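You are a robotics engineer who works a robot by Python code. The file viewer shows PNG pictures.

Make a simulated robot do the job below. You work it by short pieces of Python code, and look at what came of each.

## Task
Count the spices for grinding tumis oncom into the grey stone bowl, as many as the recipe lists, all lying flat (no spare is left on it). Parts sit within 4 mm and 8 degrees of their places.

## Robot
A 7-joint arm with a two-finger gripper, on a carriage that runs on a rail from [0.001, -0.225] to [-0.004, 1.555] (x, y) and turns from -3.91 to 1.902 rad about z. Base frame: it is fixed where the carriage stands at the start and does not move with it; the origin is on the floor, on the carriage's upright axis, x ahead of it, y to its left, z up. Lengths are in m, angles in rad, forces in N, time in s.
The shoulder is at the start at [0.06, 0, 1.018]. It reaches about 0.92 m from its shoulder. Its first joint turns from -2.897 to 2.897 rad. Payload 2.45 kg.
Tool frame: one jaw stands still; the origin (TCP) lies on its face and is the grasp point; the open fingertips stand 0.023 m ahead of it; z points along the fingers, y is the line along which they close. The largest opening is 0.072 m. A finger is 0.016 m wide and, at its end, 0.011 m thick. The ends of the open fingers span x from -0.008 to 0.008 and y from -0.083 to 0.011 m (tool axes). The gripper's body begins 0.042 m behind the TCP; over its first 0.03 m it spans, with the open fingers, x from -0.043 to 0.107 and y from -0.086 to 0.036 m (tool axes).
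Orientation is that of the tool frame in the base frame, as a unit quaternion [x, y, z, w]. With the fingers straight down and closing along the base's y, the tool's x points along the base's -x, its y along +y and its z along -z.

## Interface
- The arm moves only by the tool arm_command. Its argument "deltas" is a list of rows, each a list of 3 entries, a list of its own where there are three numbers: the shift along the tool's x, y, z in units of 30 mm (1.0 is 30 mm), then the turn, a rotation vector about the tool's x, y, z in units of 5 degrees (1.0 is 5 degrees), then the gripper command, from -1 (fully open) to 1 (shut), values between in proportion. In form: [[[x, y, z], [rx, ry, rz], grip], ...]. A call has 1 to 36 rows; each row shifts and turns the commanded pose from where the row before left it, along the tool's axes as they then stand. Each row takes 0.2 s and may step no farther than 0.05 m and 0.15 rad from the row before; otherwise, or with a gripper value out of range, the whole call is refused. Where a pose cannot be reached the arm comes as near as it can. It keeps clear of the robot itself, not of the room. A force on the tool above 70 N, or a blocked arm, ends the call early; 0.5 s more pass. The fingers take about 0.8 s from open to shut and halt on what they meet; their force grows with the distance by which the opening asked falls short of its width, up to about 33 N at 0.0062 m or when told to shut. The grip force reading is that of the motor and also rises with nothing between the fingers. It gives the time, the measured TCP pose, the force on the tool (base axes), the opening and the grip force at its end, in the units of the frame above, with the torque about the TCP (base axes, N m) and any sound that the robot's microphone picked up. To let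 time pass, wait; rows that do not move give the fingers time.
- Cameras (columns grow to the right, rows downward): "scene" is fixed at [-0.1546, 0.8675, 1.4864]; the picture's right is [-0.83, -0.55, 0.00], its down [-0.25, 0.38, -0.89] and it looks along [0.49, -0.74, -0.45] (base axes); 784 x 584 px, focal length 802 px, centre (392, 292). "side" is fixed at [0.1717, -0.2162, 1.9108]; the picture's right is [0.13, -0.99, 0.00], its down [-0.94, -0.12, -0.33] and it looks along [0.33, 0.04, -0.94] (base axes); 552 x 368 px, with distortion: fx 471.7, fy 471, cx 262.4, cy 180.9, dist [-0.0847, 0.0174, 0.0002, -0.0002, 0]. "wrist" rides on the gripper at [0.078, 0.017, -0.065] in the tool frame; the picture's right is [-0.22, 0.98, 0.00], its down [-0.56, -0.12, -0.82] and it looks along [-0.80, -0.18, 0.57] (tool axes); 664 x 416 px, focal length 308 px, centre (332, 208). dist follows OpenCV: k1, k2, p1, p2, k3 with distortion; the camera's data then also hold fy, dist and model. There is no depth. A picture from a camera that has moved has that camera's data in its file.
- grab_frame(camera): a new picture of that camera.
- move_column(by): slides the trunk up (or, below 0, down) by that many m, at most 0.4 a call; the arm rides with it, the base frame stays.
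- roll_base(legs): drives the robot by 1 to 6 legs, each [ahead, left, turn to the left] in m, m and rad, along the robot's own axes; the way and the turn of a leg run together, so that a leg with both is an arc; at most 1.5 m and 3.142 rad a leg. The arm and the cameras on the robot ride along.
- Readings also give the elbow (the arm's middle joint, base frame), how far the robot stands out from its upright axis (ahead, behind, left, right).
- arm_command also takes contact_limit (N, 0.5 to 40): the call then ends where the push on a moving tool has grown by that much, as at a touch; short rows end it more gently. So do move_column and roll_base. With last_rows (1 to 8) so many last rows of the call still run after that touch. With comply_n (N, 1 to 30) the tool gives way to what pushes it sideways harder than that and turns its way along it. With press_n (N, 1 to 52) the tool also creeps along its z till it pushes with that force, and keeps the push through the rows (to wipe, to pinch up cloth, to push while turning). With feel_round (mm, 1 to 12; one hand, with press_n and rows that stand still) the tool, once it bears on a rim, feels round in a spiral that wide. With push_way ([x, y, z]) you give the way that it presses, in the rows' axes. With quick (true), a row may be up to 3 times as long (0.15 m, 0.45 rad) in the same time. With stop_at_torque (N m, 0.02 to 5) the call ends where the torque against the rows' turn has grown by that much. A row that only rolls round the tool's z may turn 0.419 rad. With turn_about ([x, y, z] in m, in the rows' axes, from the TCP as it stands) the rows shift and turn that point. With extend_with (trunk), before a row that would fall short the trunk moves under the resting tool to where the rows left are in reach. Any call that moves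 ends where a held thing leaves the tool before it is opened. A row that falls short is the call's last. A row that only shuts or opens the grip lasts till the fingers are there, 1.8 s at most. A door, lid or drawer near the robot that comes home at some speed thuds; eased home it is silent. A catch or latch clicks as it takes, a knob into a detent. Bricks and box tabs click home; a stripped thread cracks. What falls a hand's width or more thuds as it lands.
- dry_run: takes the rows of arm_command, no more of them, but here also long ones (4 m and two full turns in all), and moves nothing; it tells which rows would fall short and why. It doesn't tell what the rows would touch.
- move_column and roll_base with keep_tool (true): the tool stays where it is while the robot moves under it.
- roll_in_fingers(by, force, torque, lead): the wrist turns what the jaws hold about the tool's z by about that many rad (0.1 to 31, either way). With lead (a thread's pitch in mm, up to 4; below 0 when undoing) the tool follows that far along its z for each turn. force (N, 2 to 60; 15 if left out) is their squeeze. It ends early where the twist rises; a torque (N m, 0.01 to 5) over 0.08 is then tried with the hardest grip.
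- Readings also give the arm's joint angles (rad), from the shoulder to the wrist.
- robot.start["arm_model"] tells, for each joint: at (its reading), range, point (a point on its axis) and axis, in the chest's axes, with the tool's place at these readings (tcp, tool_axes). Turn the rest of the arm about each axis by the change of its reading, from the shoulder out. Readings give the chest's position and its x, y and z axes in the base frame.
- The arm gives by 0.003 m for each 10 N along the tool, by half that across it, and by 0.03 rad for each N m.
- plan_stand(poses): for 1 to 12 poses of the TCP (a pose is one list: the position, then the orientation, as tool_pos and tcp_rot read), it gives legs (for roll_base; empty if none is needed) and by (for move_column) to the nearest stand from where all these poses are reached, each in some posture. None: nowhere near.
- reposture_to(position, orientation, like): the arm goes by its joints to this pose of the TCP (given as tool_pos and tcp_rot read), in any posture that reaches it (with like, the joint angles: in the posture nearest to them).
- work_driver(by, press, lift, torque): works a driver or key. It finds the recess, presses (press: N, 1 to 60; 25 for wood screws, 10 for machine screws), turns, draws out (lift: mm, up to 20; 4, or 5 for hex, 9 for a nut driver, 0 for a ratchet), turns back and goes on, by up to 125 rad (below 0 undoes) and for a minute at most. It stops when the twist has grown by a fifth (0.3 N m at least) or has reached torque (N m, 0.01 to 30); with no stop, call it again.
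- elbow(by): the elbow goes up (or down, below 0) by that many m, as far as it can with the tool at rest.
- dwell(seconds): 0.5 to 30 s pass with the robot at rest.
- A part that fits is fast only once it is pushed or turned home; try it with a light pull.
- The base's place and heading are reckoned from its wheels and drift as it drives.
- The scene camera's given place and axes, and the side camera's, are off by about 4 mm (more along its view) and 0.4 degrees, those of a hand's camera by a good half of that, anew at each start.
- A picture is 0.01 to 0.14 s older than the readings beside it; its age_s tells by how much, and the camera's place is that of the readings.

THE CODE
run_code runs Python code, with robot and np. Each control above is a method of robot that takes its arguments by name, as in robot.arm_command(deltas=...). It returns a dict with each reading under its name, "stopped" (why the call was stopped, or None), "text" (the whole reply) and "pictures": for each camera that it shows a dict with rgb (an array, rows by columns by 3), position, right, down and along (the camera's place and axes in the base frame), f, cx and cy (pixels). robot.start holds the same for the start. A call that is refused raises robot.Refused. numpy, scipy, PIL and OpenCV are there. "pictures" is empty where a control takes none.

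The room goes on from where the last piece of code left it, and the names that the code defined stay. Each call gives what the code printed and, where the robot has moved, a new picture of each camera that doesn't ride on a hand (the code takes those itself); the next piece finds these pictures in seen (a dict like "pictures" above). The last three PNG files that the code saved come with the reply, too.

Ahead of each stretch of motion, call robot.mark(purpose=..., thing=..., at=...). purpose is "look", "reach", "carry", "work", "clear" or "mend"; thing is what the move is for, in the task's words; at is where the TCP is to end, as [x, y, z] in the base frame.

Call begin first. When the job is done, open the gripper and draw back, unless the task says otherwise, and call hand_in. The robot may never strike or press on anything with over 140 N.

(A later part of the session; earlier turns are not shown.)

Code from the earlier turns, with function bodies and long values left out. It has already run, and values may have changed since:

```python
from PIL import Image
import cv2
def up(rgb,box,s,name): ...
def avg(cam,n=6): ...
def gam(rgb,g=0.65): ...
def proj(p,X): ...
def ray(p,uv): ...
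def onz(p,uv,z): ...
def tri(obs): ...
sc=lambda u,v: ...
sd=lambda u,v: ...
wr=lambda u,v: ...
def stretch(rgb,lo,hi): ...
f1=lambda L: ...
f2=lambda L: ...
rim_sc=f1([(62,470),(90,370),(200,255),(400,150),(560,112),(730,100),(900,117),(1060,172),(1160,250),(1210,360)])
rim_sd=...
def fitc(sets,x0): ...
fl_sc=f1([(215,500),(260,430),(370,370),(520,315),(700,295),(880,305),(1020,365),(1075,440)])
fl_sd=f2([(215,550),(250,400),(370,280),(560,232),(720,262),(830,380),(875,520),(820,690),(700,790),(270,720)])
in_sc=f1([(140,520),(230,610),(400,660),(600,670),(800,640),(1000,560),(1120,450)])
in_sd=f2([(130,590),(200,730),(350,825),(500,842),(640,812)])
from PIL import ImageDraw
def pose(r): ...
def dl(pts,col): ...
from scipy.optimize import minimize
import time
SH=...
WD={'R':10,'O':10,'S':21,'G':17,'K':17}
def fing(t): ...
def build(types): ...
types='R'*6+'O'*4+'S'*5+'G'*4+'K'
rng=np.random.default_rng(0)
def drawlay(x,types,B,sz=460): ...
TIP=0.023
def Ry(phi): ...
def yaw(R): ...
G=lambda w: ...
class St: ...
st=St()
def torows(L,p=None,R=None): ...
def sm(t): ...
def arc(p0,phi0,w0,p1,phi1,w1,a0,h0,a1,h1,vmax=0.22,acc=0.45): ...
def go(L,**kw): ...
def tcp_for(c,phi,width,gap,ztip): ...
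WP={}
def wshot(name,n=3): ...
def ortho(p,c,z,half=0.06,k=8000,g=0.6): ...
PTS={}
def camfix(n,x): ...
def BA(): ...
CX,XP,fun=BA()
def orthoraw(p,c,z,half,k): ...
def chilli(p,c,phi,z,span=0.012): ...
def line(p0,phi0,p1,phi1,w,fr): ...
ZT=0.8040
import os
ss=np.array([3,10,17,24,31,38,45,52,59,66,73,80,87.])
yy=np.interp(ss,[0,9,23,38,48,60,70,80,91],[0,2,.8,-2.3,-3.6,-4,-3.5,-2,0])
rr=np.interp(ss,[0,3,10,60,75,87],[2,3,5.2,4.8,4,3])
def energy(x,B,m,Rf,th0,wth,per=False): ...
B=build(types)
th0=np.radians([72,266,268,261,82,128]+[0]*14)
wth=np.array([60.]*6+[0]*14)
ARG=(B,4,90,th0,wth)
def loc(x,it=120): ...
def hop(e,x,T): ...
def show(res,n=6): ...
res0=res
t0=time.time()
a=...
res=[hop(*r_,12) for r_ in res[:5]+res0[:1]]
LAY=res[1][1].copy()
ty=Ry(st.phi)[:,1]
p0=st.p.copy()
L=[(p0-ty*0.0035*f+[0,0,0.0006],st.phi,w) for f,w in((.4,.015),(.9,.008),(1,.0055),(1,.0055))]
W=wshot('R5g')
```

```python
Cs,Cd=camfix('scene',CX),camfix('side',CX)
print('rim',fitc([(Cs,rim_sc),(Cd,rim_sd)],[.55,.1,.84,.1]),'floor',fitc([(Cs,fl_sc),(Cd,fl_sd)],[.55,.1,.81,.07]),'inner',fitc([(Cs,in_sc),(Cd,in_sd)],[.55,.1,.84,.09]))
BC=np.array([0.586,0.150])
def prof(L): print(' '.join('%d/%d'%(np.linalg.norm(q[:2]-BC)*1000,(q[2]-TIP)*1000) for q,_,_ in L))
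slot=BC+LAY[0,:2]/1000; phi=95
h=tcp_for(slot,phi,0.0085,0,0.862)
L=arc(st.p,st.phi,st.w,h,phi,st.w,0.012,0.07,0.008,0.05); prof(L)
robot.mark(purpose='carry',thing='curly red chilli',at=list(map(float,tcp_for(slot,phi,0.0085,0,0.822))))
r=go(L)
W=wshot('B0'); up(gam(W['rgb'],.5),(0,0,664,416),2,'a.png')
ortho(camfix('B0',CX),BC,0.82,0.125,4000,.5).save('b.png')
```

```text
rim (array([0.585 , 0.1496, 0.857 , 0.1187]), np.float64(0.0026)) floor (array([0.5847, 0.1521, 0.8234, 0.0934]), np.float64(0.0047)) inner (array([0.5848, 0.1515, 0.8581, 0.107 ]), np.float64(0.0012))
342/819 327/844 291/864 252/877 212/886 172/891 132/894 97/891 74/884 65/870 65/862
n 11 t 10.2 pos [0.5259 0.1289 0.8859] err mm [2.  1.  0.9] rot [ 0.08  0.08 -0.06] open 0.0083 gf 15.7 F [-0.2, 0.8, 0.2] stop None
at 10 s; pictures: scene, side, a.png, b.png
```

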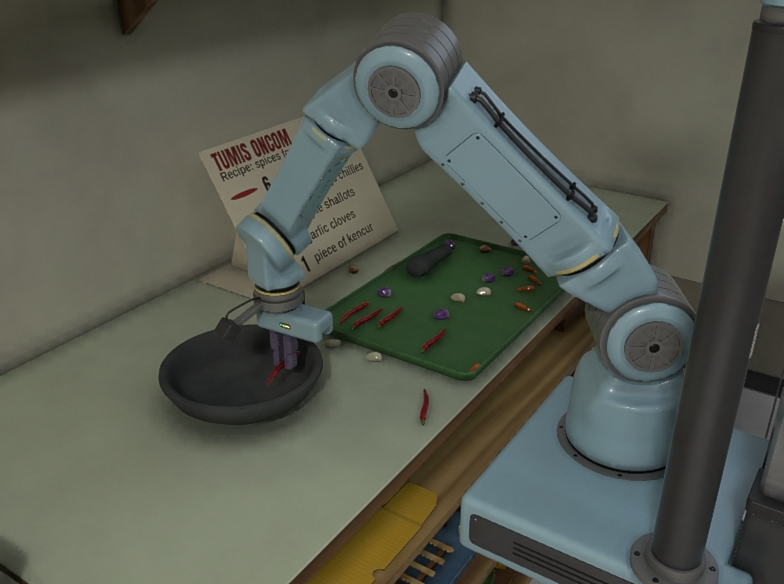

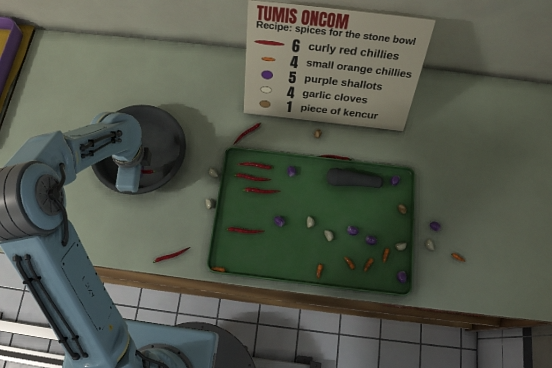

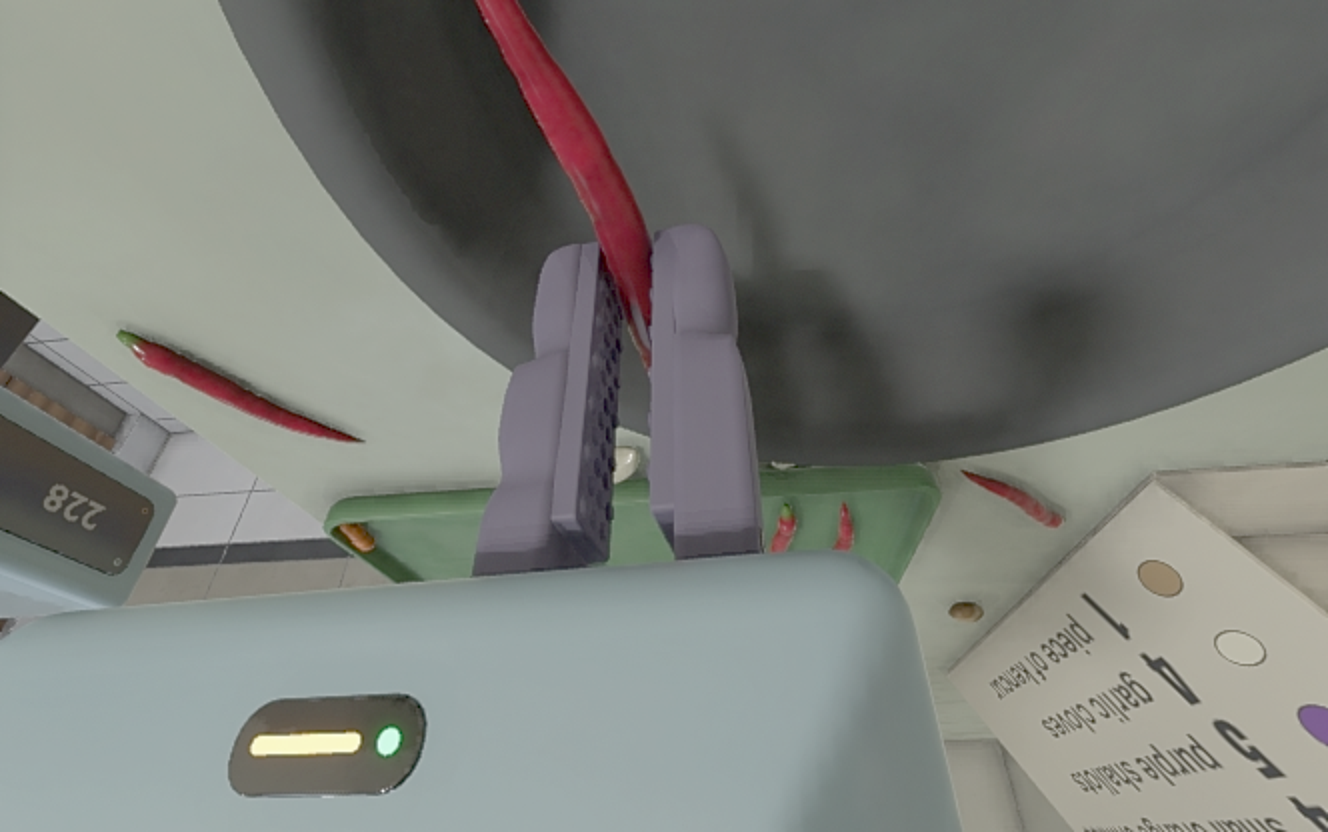

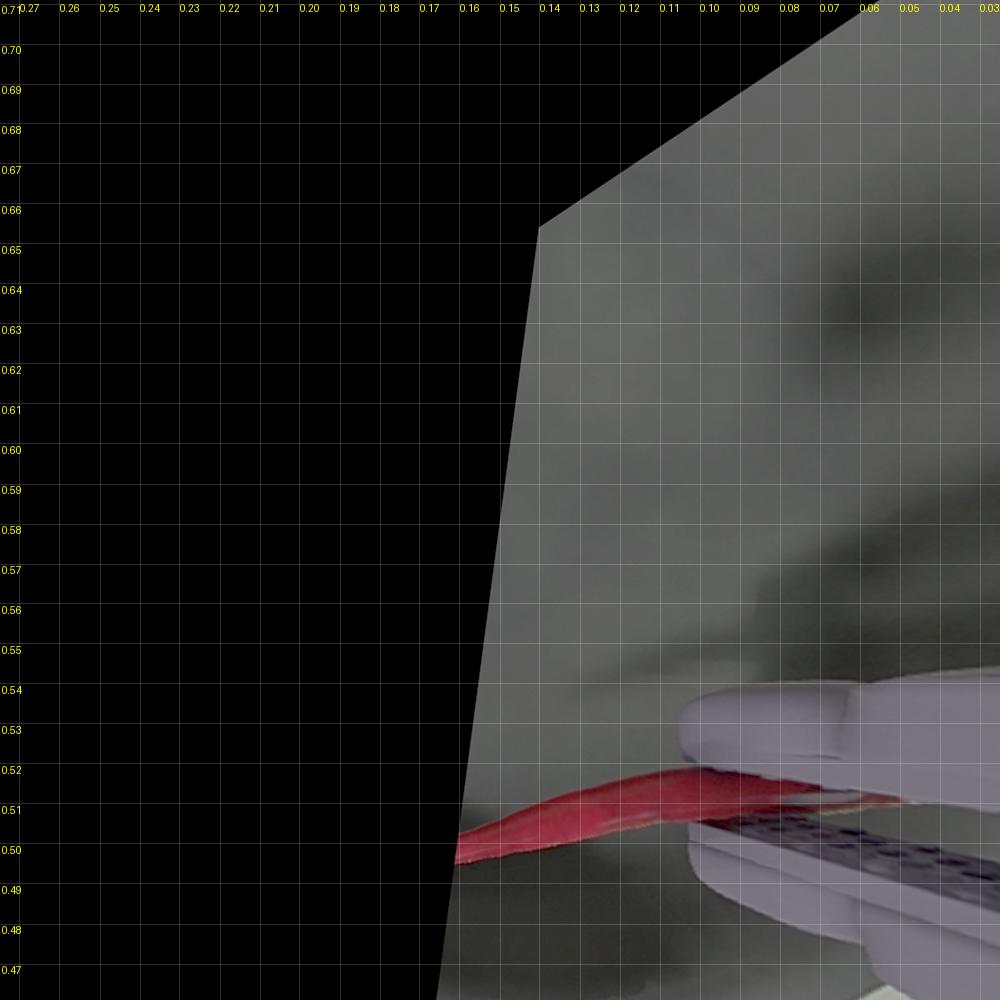

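```python
for k,uv in {'R6a':(119,333),'R6b':(364,441),'R7a':(961,471),'R7b':(1062,522),'K2':(965,611),'R2a':(787,503),'R1a':(844,502)}.items(): PTS[k].append(('B0',np.array(uv)/2))
CX,XP,fun=BA(); print((CX*1000).round(1).reshape(3,6)); print({k:XP[k].round(4) for k in XP if k[0] in 'RK'})
Cs,Cd=camfix('scene',CX),camfix('side',CX)
rim_w=[(u/2,v/2) for u,v in[(219,0),(262,100),(330,197),(420,297),(510,366),(800,460),(880,465),(1000,453),(1150,416),(1320,353)]]
print('rim',fitc([(Cs,rim_sc),(Cd,rim_sd),(camfix('B0',CX),rim_w)],[.55,.1,.84,.1]))
Cw=camfix('B0',CX); g=Cw['rgb'].astype(float).mean(2); g=cv2.GaussianBlur(g,(0,0),1.2)
im=Image.fromarray(stretch(np.dstack([g]*3),5,45)).resize((1328,832),Image.BICUBIC); d=ImageDraw.Draw(im)
a=np.linspace(0,6.283,120)
for rad,z in((.09,.82),(.107,.857)):
    Q=np.c_[BC[0]+rad*np.cos(a),BC[1]+rad*np.sin(a),0*a+z]; Q=Q[(Q-Cw['position'])@Cw['along']>.01]
    for u,v in proj(Cw,Q)*2: d.ellipse([u-1.5,v-1.5,u+1.5,v+1.5],fill='red')
im.save('a.png')
```

```text
[[-5.2  3.3  4.3 -2.5  5.7  6.5]
 [-0.8  0.1  2.9  1.6  2.1  4.4]
 [-1.5  0.9  1.1  6.4 -0.5 -6.1]]
{'K1': array([ 0.5279, -0.5108,  0.8103]), 'K2': array([ 0.7035, -0.2864,  0.8033]), 'R1a': array([ 0.5922, -0.0924,  0.8032]), 'R1b': array([ 0.5932, -0.1837,  0.8064]), 'R2a': array([ 0.5623, -0.091 ,  0.8048]), 'R2b': array([ 0.5621, -0.1825,  0.8043]), 'R3a': array([ 0.5252, -0.1173,  0.8064]), 'R3b': array([ 0.5363, -0.2105,  0.8037]), 'R4a': array([ 0.4208, -0.0916,  0.8072]), 'R4b': array([ 0.4305, -0.184 ,  0.8045]), 'R5a': array([ 0.3852, -0.073 ,  0.8076]), 'R5b': array([ 0.372 , -0.1624,  0.8069]), 'R6a': array([0.3197, 0.0679, 0.8002]), 'R6b': array([ 0.3677, -0.0137,  0.7983]), 'R7a': array([ 0.6477, -0.0742,  0.7977]), 'R7b': array([ 0.7165, -0.1365,  0.7998])}
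rim (array([0.5845, 0.1521, 0.8521, 0.1192]), np.float64(0.0026))
at 10 s; pictures: a.png
```

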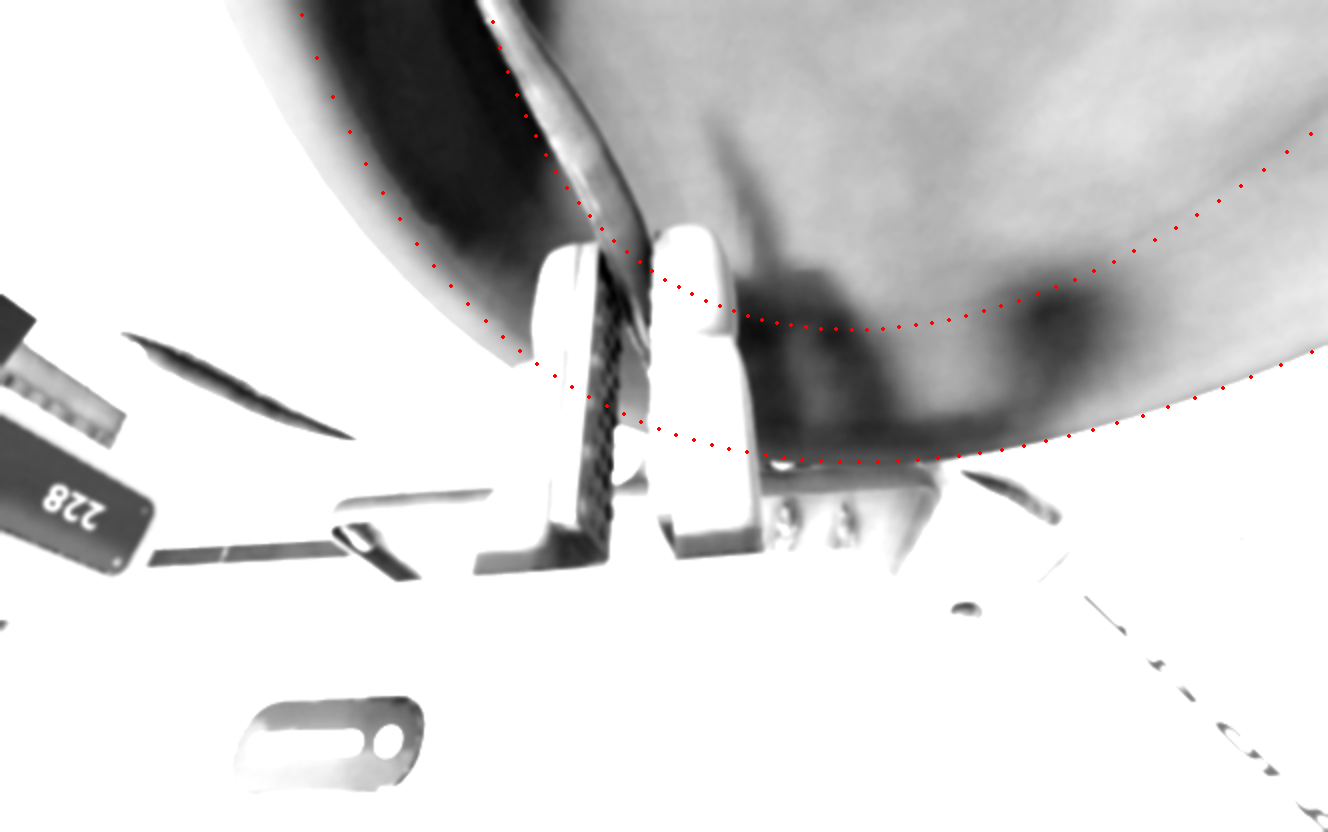

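```python
BC=np.array([0.585,0.151])
OFF=np.array([.0015,.0005,.0007])
slot=BC+LAY[0,:2]/1000+[.001,.0005]
t=tcp_for(slot,95,0.0085,0,0.831)-OFF
L=line(st.p,st.phi,t,95,st.w,[.15,.3,.45,.6,.75,.9,1])+[(t-[0,0,0.0015*i],95,st.w) for i in range(1,17)]
def down(L,lim=2.):
    r=go(L,contact_limit=lim)
    if r['stopped']:
        z=r['tool_pos'][2]; i=int(np.argmin([abs(q[2]-z) for q,_,_ in L])); st.p=np.r_[L[i][0][:2],z]; st.phi=L[i][1]; st.R=Ry(st.phi); st.w=L[i][2]
    return r
r=down(L); print(r['moment'])
W=wshot('B0d'); up(gam(W['rgb'],.5),(0,0,664,416),2,'a.png')
```

```text
n 23 t 13.5 pos [0.5232 0.1307 0.8461] err mm [ 0.8  1.8 16.8] rot [ 0.08  0.08 -0.06] open 0.0083 gf 15.7 F [0.0, 0.0, 0.0] stop stopped in row 14: the force on the tool changed by as much as was asked; the commanded pose now lies on the row's line, as far along as the tool got
[0.0, -0.01, 0.0]
at 14 s; pictures: scene, side, a.png
```

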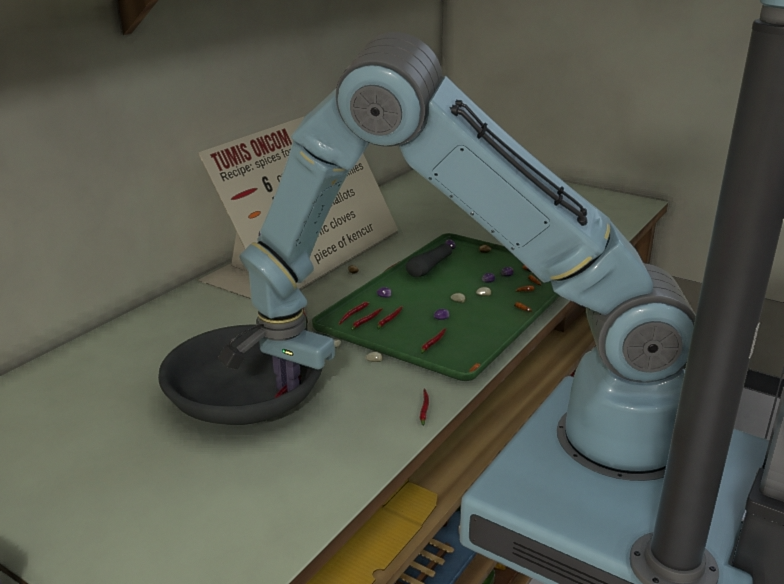

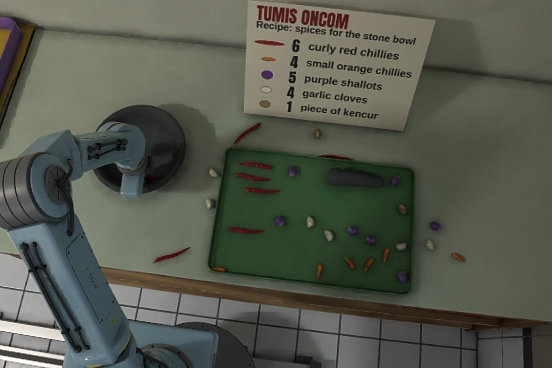

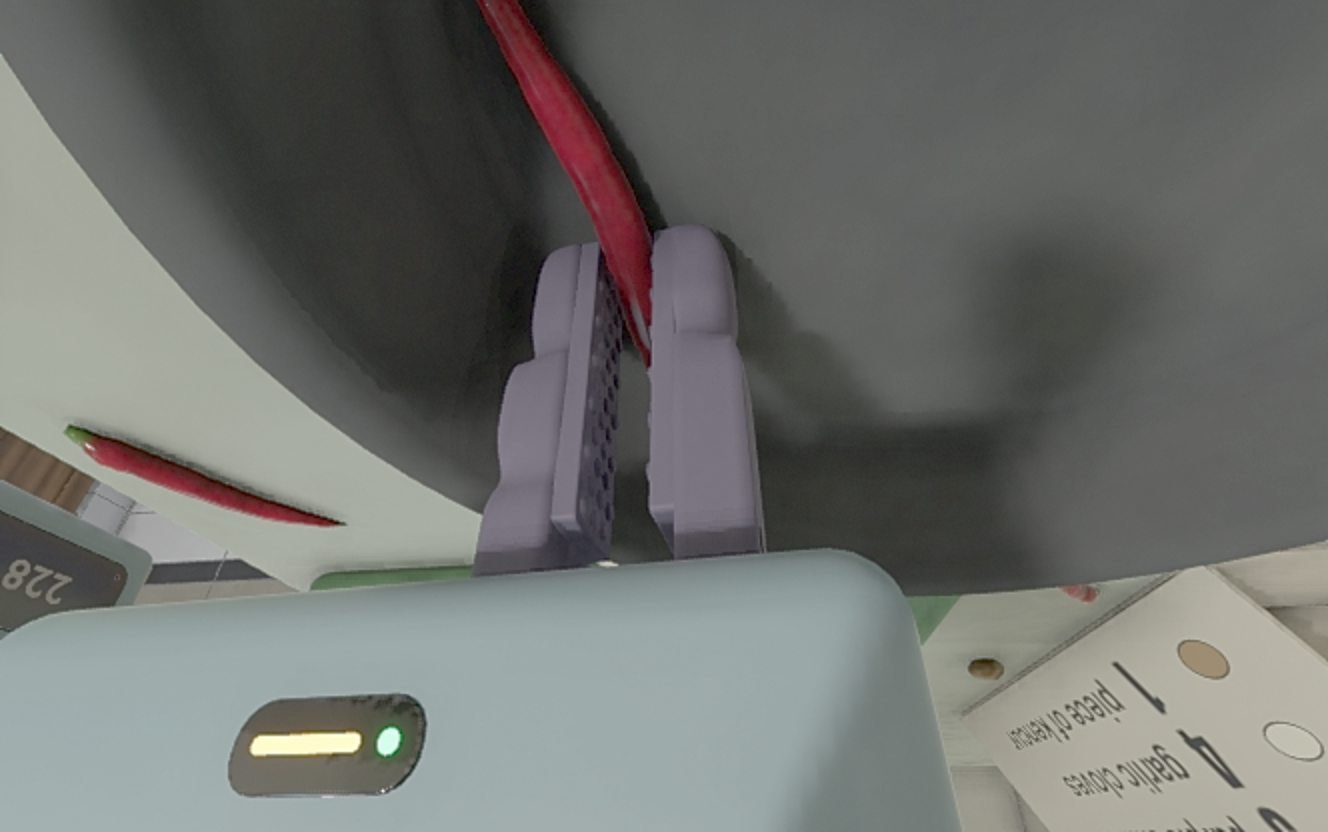

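```python
ZB=0.821
def bowlview(p,z,lo=5,hi=70,half=.11,k=4500):
    q=dict(p); q['rgb']=stretch(p['rgb'],lo,hi); im=ortho(q,BC,z,half,k,.8); d=ImageDraw.Draw(im)
    for a in np.linspace(0,6.283,120):
        u,v=im.f(BC[0]+.09*np.cos(a),BC[1]+.09*np.sin(a)); d.ellipse([u-1,v-1,u+1,v+1],fill='cyan')
    return im
bowlview(camfix('B0d',CX),ZB,3,50).save('a.png')
p=avg('scene'); up(stretch(p['rgb'],5,90),(210,320,340,430),8,'b.png')
```

```text
at 14 s; pictures: a.png, b.png
```

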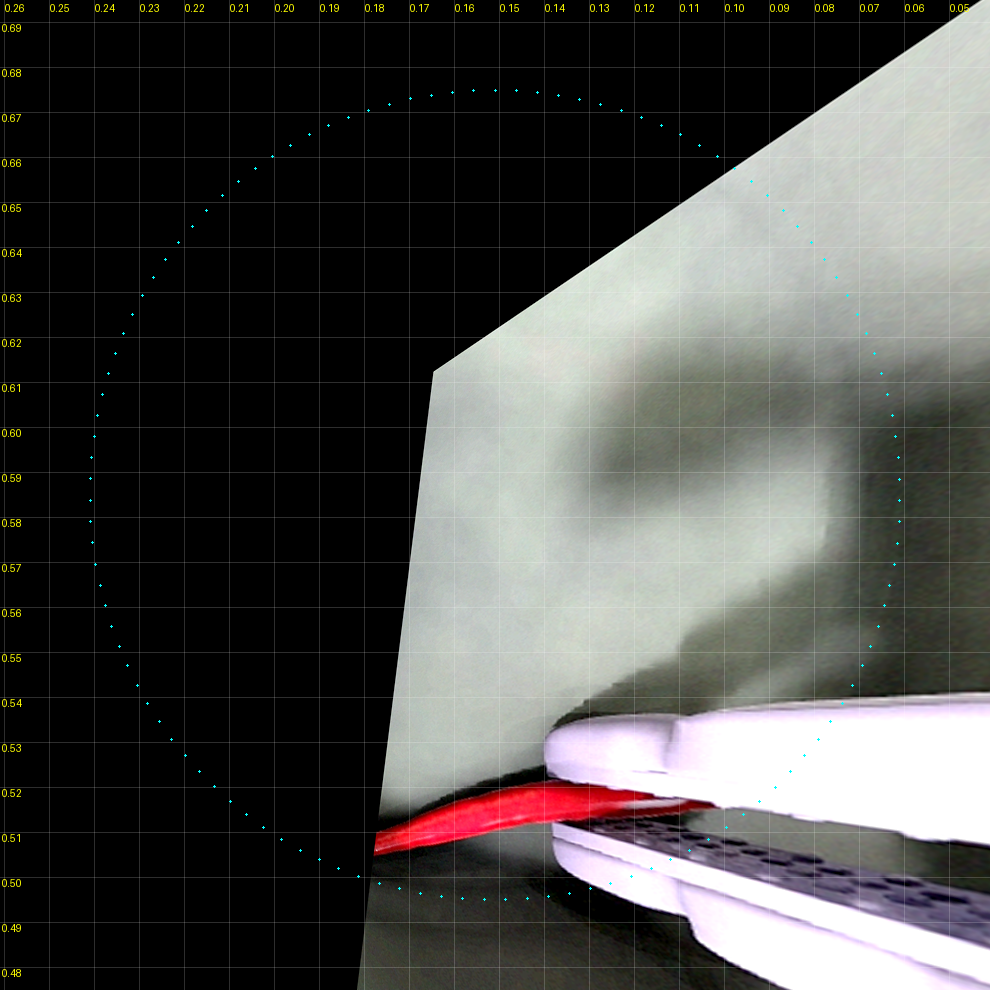

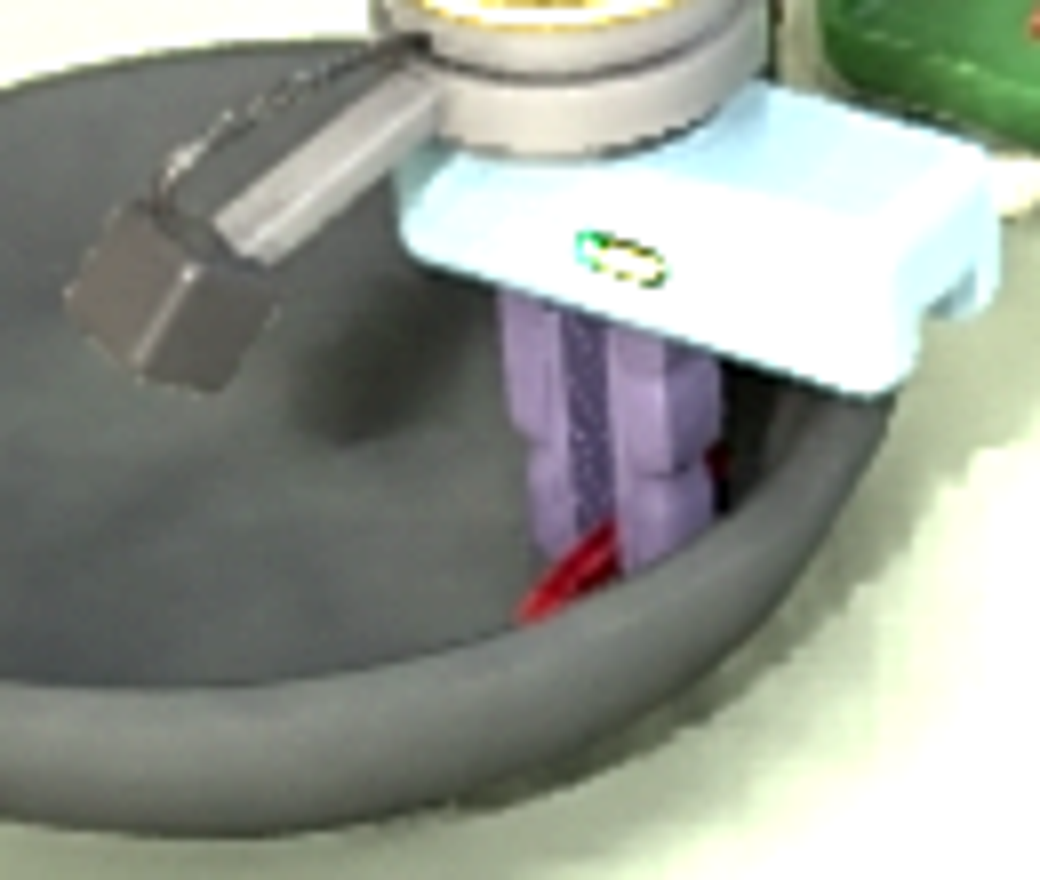

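```python
CX[12:]=[-.0016,.001,.0007,.003,0,-.002]
PLACED=[]
def record(t,dirn,along=0.):
    p,R=pose(st.r); c=p-R[:,1]*(st.r['opening']+.0007)/2+R[:,0]*along
    PLACED.append([t,*((c[:2]-BC)*1000),np.radians(yaw(R)+(0 if dirn>0 else 180))*20]); print('placed',len(PLACED),t,np.round(PLACED[-1][1:3],1),round(np.degrees(PLACED[-1][3]/20))%360)
def release(extra=0.0045):
    w=st.r['opening']+extra+.0005; ty=st.R[:,1]; p0=st.p.copy()
    robot.mark(purpose='clear',thing=st.thing,at=list(map(float,p0+ty*extra*.45+[0,0,.012])))
    return [(p0+ty*extra*.1,st.phi,w),(p0+ty*extra*.45,st.phi,w),(p0+ty*extra*.45+[0,0,.002],st.phi,w)]
def reach(name,thing,c,phi,width,zs,hover=0.028,wopen=None,gap=.004,extra=.0045,h1=0.05):
    L=release(extra); q,ph,w=L[-1]; h=tcp_for(c,phi,width,gap,zs+hover)-OFF
    A=arc(q,ph,w,h,phi,wopen or width+0.015,0.03,0.045,0.006,h1); prof(A)
    go(L+A[:0])
    st.thing=thing; robot.mark(purpose='reach',thing=thing,at=list(map(float,tcp_for(c,phi,width,0,zs+.002))))
    go(A); return wshot(name)
def showpick(name,c,phi,width,z,half=0.05):
    im=ortho(camfix(name,CX),c,z,half,9000); d=ImageDraw.Draw(im); R=Ry(phi)
    for y0,y1 in((width/2+.003,width/2+.014),(width/2+.003-st.w,width/2-.008-st.w)):
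        d.line([im.f(*(c[:2]+R[:2,0]*x+R[:2,1]*y)) for x,y in((-.008,y0),(.008,y0),(.008,y1),(-.008,y1),(-.008,y0))],fill='cyan')
    d.line([im.f(*(c[:2]+R[:2,0]*x)) for x in(-.012,.012)],fill='cyan'); d.line([im.f(*(c[:2]+R[:2,1]*x)) for x in(-width/2,width/2)],fill='cyan')
    im.save('a.png')
c,phi,wd=chilli(camfix('R5h',CX),(0.424,-0.1296),88,0.8085); print(c,phi,wd)
st.thing='curly red chilli'; record('R',1,0.001)
W=reach('R4h','curly red chilli',c,phi,.009,ZT)
c,phi,wd=chilli(camfix('R4h',CX),c,phi,0.8085); print(c,phi,wd); showpick('R4h',c,phi,wd,.8085)
def bowlpics():
    a=avg('scene',4); b=avg('side',4); im=Image.new('RGB',(1400,700))
    im.paste(bowlview(camfix(a,CX) if False else dict(camfix('scene',CX),rgb=a['rgb']),ZB+.005,5,150,.1,3500),(0,0)); im.paste(bowlview(dict(camfix('side',CX),rgb=b['rgb']),ZB+.005,5,150,.1,3500),(700,0))
    d=ImageDraw.Draw(im)
    for t,x,y,th in PLACED:
        for o in(0,700):
            for s_,t_,r_ in SH[t]:
                X=x+np.cos(th/20)*s_-np.sin(th/20)*t_;Y=y+np.sin(th/20)*s_+np.cos(th/20)*t_;u,v=o+350-Y*3.5,350-X*3.5; d.ellipse([u-1,v-1,u+1,v+1],fill='yellow')
    im.save('b.png')
bowlpics()
```

```text
[ 0.42372315 -0.12959033] 86.70344452895662 0.009004289302248569
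placed 1 R [-66.4 -19.7] 95
64/838 68/865 98/878 134/882 173/882 212/879 252/873 286/864 310/853 320/839 321/831
n 3 t 14.8 pos [0.5254 0.1301 0.8477] err mm [ 1.   1.  -0.4] rot [ 0.08 -0.08 -0.06] open 0.0131 gf 0.1 F [0.3, 0.2, 0.0] stop None
n 11 t 17.5 pos [ 0.4314 -0.1324  0.8543] err mm [ 0.7 -1.8 -0. ] rot [ 0.32 -0.01  0.06] open 0.0245 gf 0.0 F [0.1, 1.0, -0.5] stop None
[ 0.42280528 -0.12953746] 87.0231255167836 0.009036171038445432
at 17 s; pictures: scene, side, a.png, b.png
```

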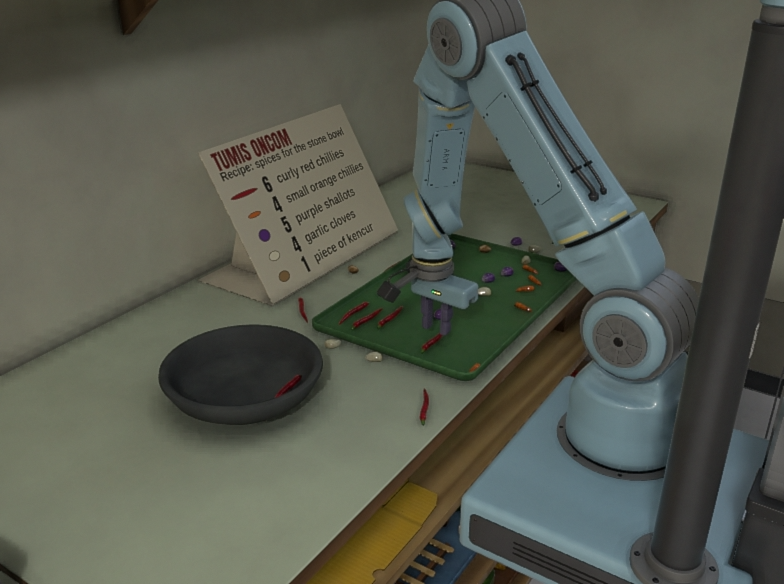

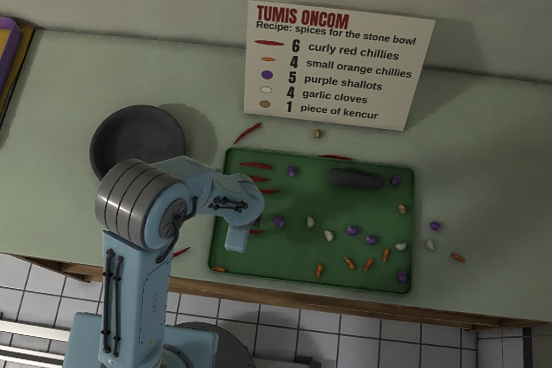

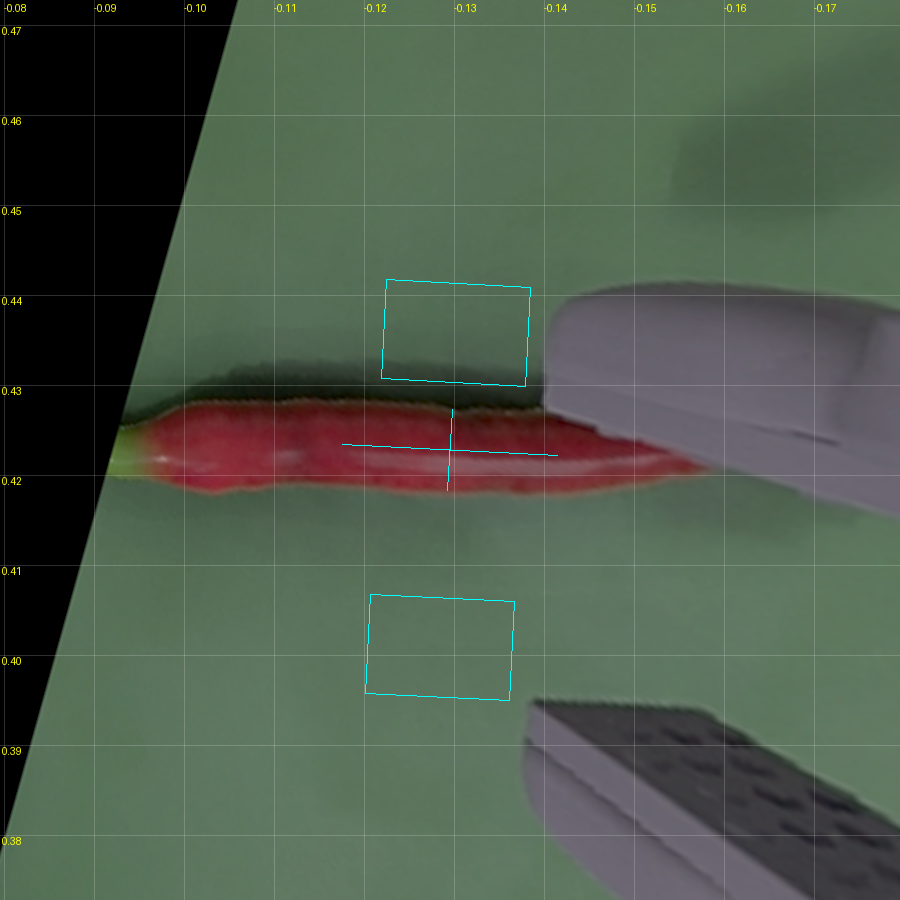

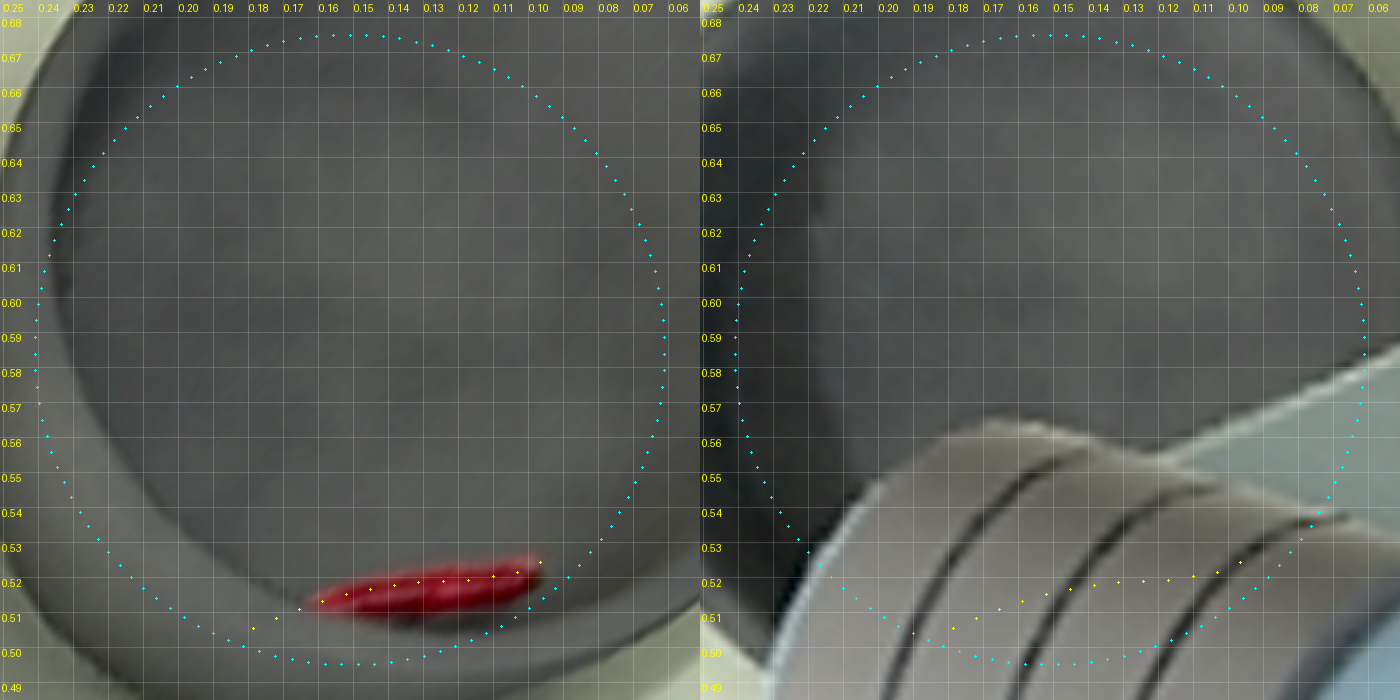

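```python
def grab(c,phi,width,zs,tip=0.0018,gap=0.003,sq=0.0035,wopen=None):
    off=pose(st.r)[0]-st.p; off=(off+[.001,0,0])/2
    t=tcp_for(c,phi,width,gap,zs+tip)-off; ty=Ry(phi)[:,1]; w0=wopen or st.w; wc=width-sq
    L=line(st.p,st.phi,t,phi,w0,[.2,.5,.78,.95,1])
    L+=[(t-ty*(gap-.0003)*f,phi,w) for f,w in((.4,width+.005),(.9,width-.0003),(1,wc),(1,wc))]
    r=go(L); st.gz=r['tool_pos'][2]-zs; st.gc=np.array(c); st.along=float((np.r_[c[:2],0]-pose(r)[0])[:2]@pose(r)[1][:2,0]); print('TCP above surface',round(st.gz,4),'along',round(st.along,4))
    return r
def carry(i,phi,hover=0.022,h0=0.07,xy=None):
    slot=BC+(LAY[i,:2] if xy is None else np.array(xy))/1000; wd=st.r['opening']+.0007
    st.t=tcp_for(slot-Ry(phi)[:2,0]*st.along,phi,wd,0,0); st.t[2]=ZB+st.gz
    robot.mark(purpose='carry',thing=st.thing,at=list(map(float,st.t)))
    L=arc(st.p,st.phi,st.w,st.t+[0,0,hover]-OFF,phi,st.w,0.012,h0,0.043-hover,0.045); prof(L)
    go(L); return wshot('B%d'%i)
def showbowl(name,z=None,lo=3,hi=110):
    im=bowlview(camfix(name,CX),z or ZB+.005,lo,hi,.1,5000); d=ImageDraw.Draw(im)
    for t,x,y,th in PLACED:
        for s_,t_,r_ in SH[t]:
            X=x+np.cos(th/20)*s_-np.sin(th/20)*t_;Y=y+np.sin(th/20)*s_+np.cos(th/20)*t_;u,v=im.f(BC[0]+X/1000,BC[1]+Y/1000); d.ellipse([u-1.5,v-1.5,u+1.5,v+1.5],fill='yellow')
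    R=Ry(st.phi); w=st.r['opening']
    for y0,y1 in((0,.011),(-w,-w-.011)):
        d.line([im.f(*(st.t[:2]+R[:2,0]*x+R[:2,1]*y)) for x,y in((-.008,y0),(.008,y0),(.008,y1),(-.008,y1),(-.008,y0))],fill='lime',width=2)
    im.save('a.png')
OFF=np.array([.0012,.0006,.0005])
r=grab(c,phi,.009,ZT)
if r['grip_force']>8 and r['opening']>.007:
    W=carry(1,81); showbowl('B1')
```

```text
n 9 t 19.9 pos [ 0.427 -0.129  0.828] err mm [ 0.2 -0.1 -0.8] rot [ 0.41  0.07 -0.26] open 0.0078 gf 19.6 F [-0.6, 0.1, -0.3] stop None
TCP above surface 0.024 along -0.0008
321/819 305/843 268/862 229/873 189/880 150/885 113/887 80/887 61/882 59/870 60/852 60/843
n 12 t 22.7 pos [0.5337 0.1822 0.865 ] err mm [ 1.5  2.2 -1.5] rot [-0.22  0.26 -0.08] open 0.0078 gf 18.6 F [0.2, -0.2, -0.2] stop None
at 23 s; pictures: scene, side, a.png
```

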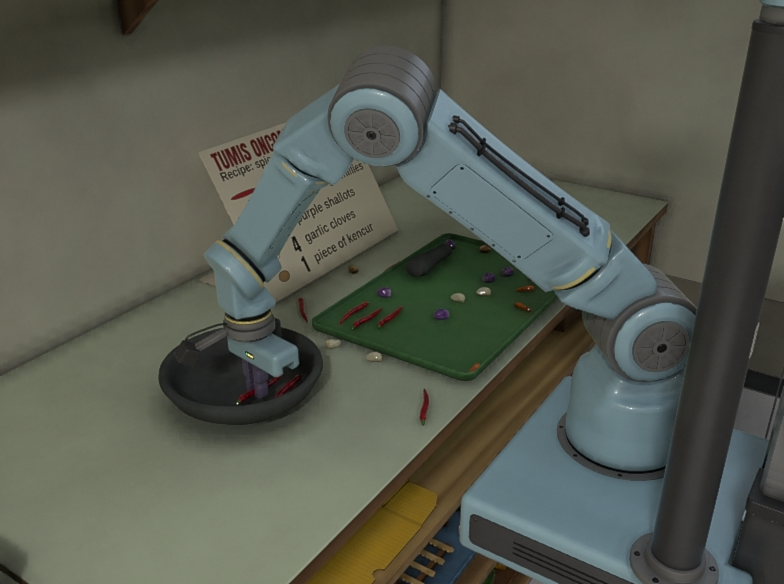

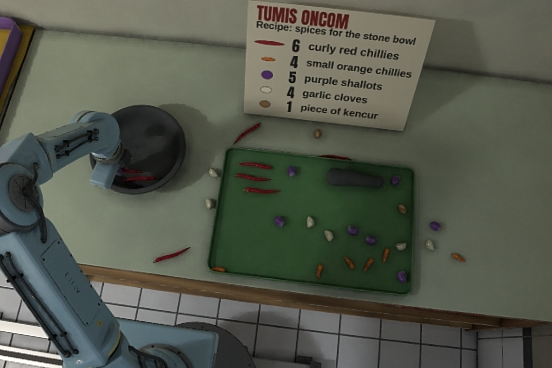

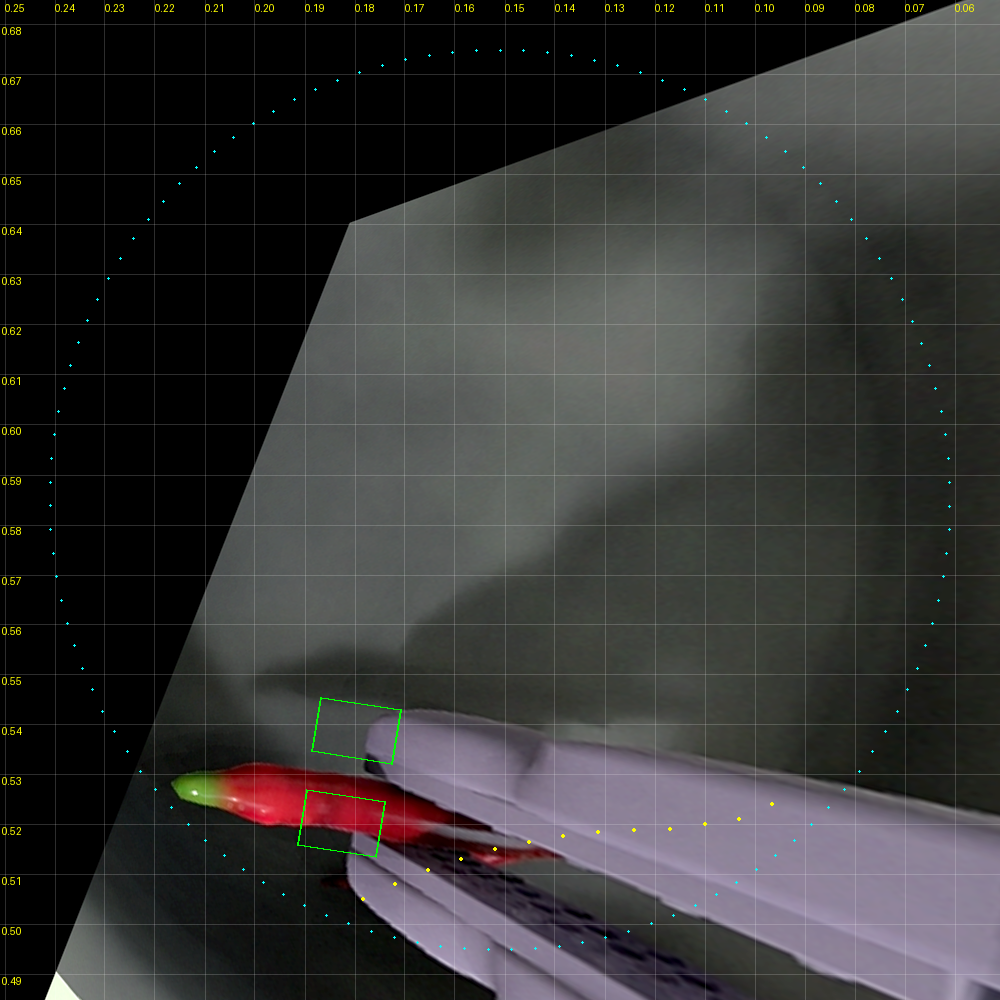

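```python
def setdown(dxy=(0,0),dphi=0):
    off=pose(st.r)[0]-st.p; off=(off+OFF)/2; t=st.t+np.r_[np.array(dxy)/1000,0]-off; t[2]=st.t[2]+0.003
    phi=st.phi+dphi
    L=line(st.p,st.phi,t,phi,st.w,[.25,.5,.75,.92,1])+[(t-[0,0,0.0012*i],phi,st.w) for i in range(1,8)]
    r=down(L,2.); dz=r['tool_pos'][2]-st.t[2]; print('touch height vs expected (mm)',round(dz*1000,1),'moment',r['moment'])
    return bool(r['stopped']) and abs(dz)<0.0028
ok=setdown((1,0))
if ok:
    record('R',-1,st.along); wshot('B1d')
    c=np.array([0.528,-0.158]); W=reach('R3h','curly red chilli',c,88,.009,ZT)
    c,phi,wd=chilli(camfix('R3h',CX),c,88,0.8085,.009); print(c,phi,wd); showpick('R3h',c,phi,wd,.8085); bowlpics()
```

```text
n 12 t 24.9 pos [0.533  0.1793 0.8449] err mm [-0.1  0.1  5.3] rot [-0.06  0.25 -0.08] open 0.0078 gf 18.7 F [-0.4, 0.6, -0.1] stop stopped in row 8: the force on the tool changed by as much as was asked; the commanded pose now lies on the row's line, as far along as the tool got
touch height vs expected (mm) -0.1 moment [0.02, 0.0, -0.02]
placed 2 R [-56.3  28.2] 261
57/838 53/865 54/876 80/880 116/882 156/881 196/877 237/872 274/864 300/853 313/840 313/831
n 3 t 26.1 pos [0.5356 0.1793 0.8482] err mm [0.5 0.5 1.3] rot [-0.06  0.25 -0.08] open 0.0129 gf 0.2 F [0.2, 0.1, 1.1] stop None
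n 12 t 29.0 pos [ 0.5346 -0.1574  0.8549] err mm [-0.7  1.5  0.4] rot [-0.16  0.16 -0.27] open 0.0241 gf 0.0 F [0.4, 0.2, -0.3] stop None
[ 0.5299903 -0.1580695] 87.5196880696483 0.009402859050168279
at 29 s; pictures: scene, side, a.png, b.png
```

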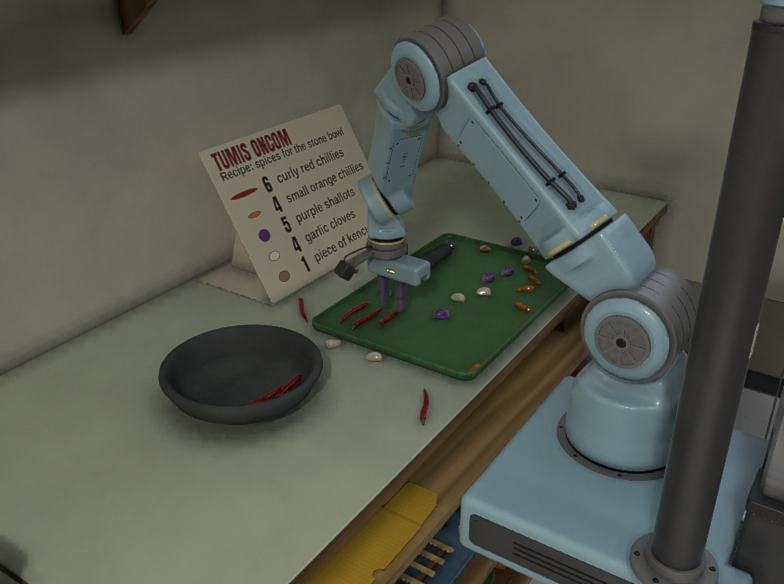

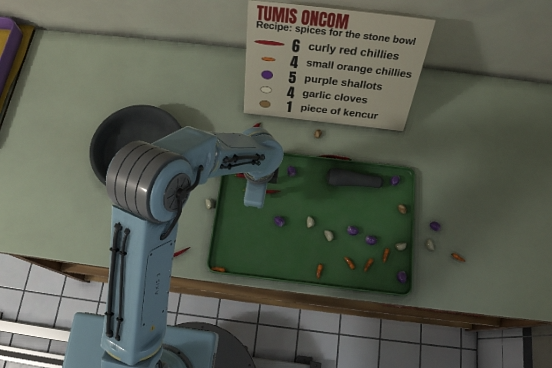

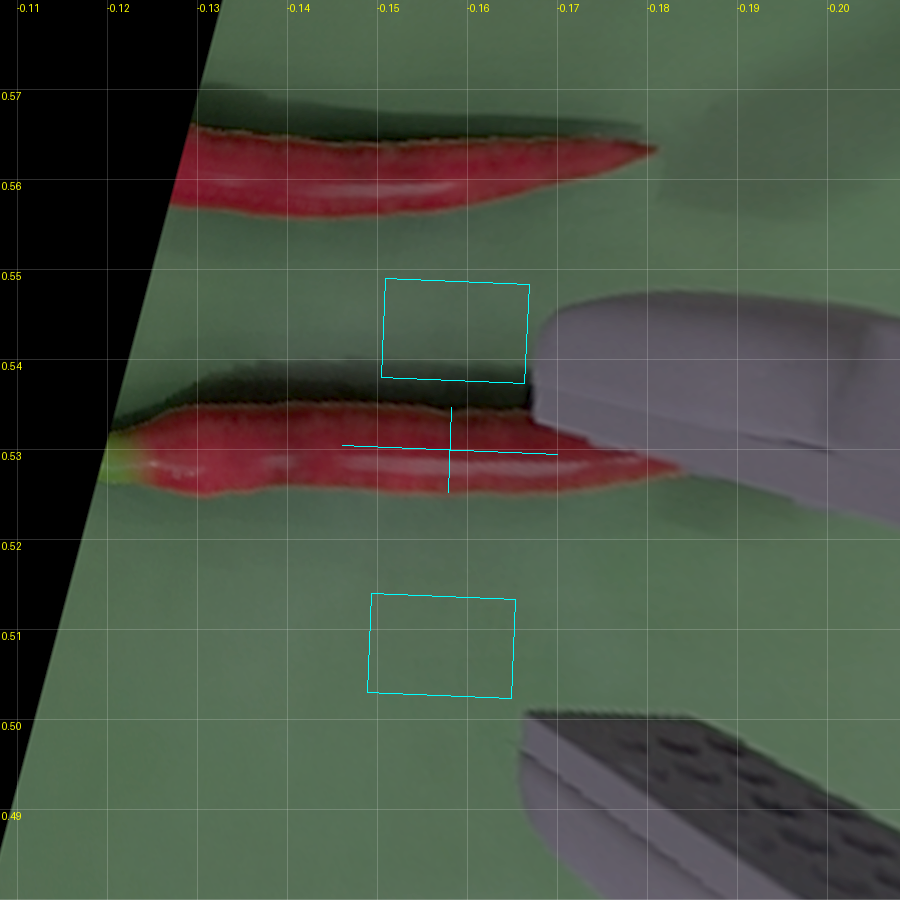

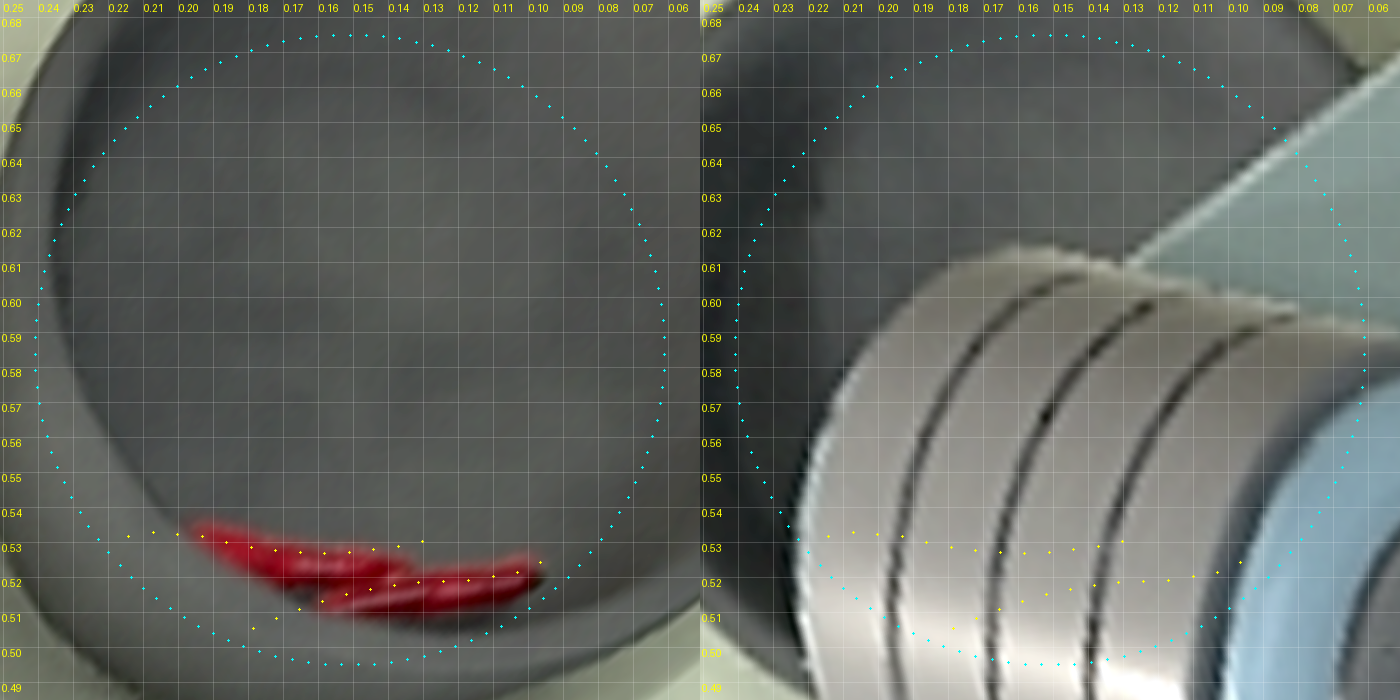

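```python
up(gam(WP['B1d']['rgb'],.5),(130,0,530,300),3,'a.png')
p=avg('scene',8); up(stretch(p['rgb'],0,110),(235,360,315,415),14,'b.png')
```

```text
at 29 s; pictures: a.png, b.png
```

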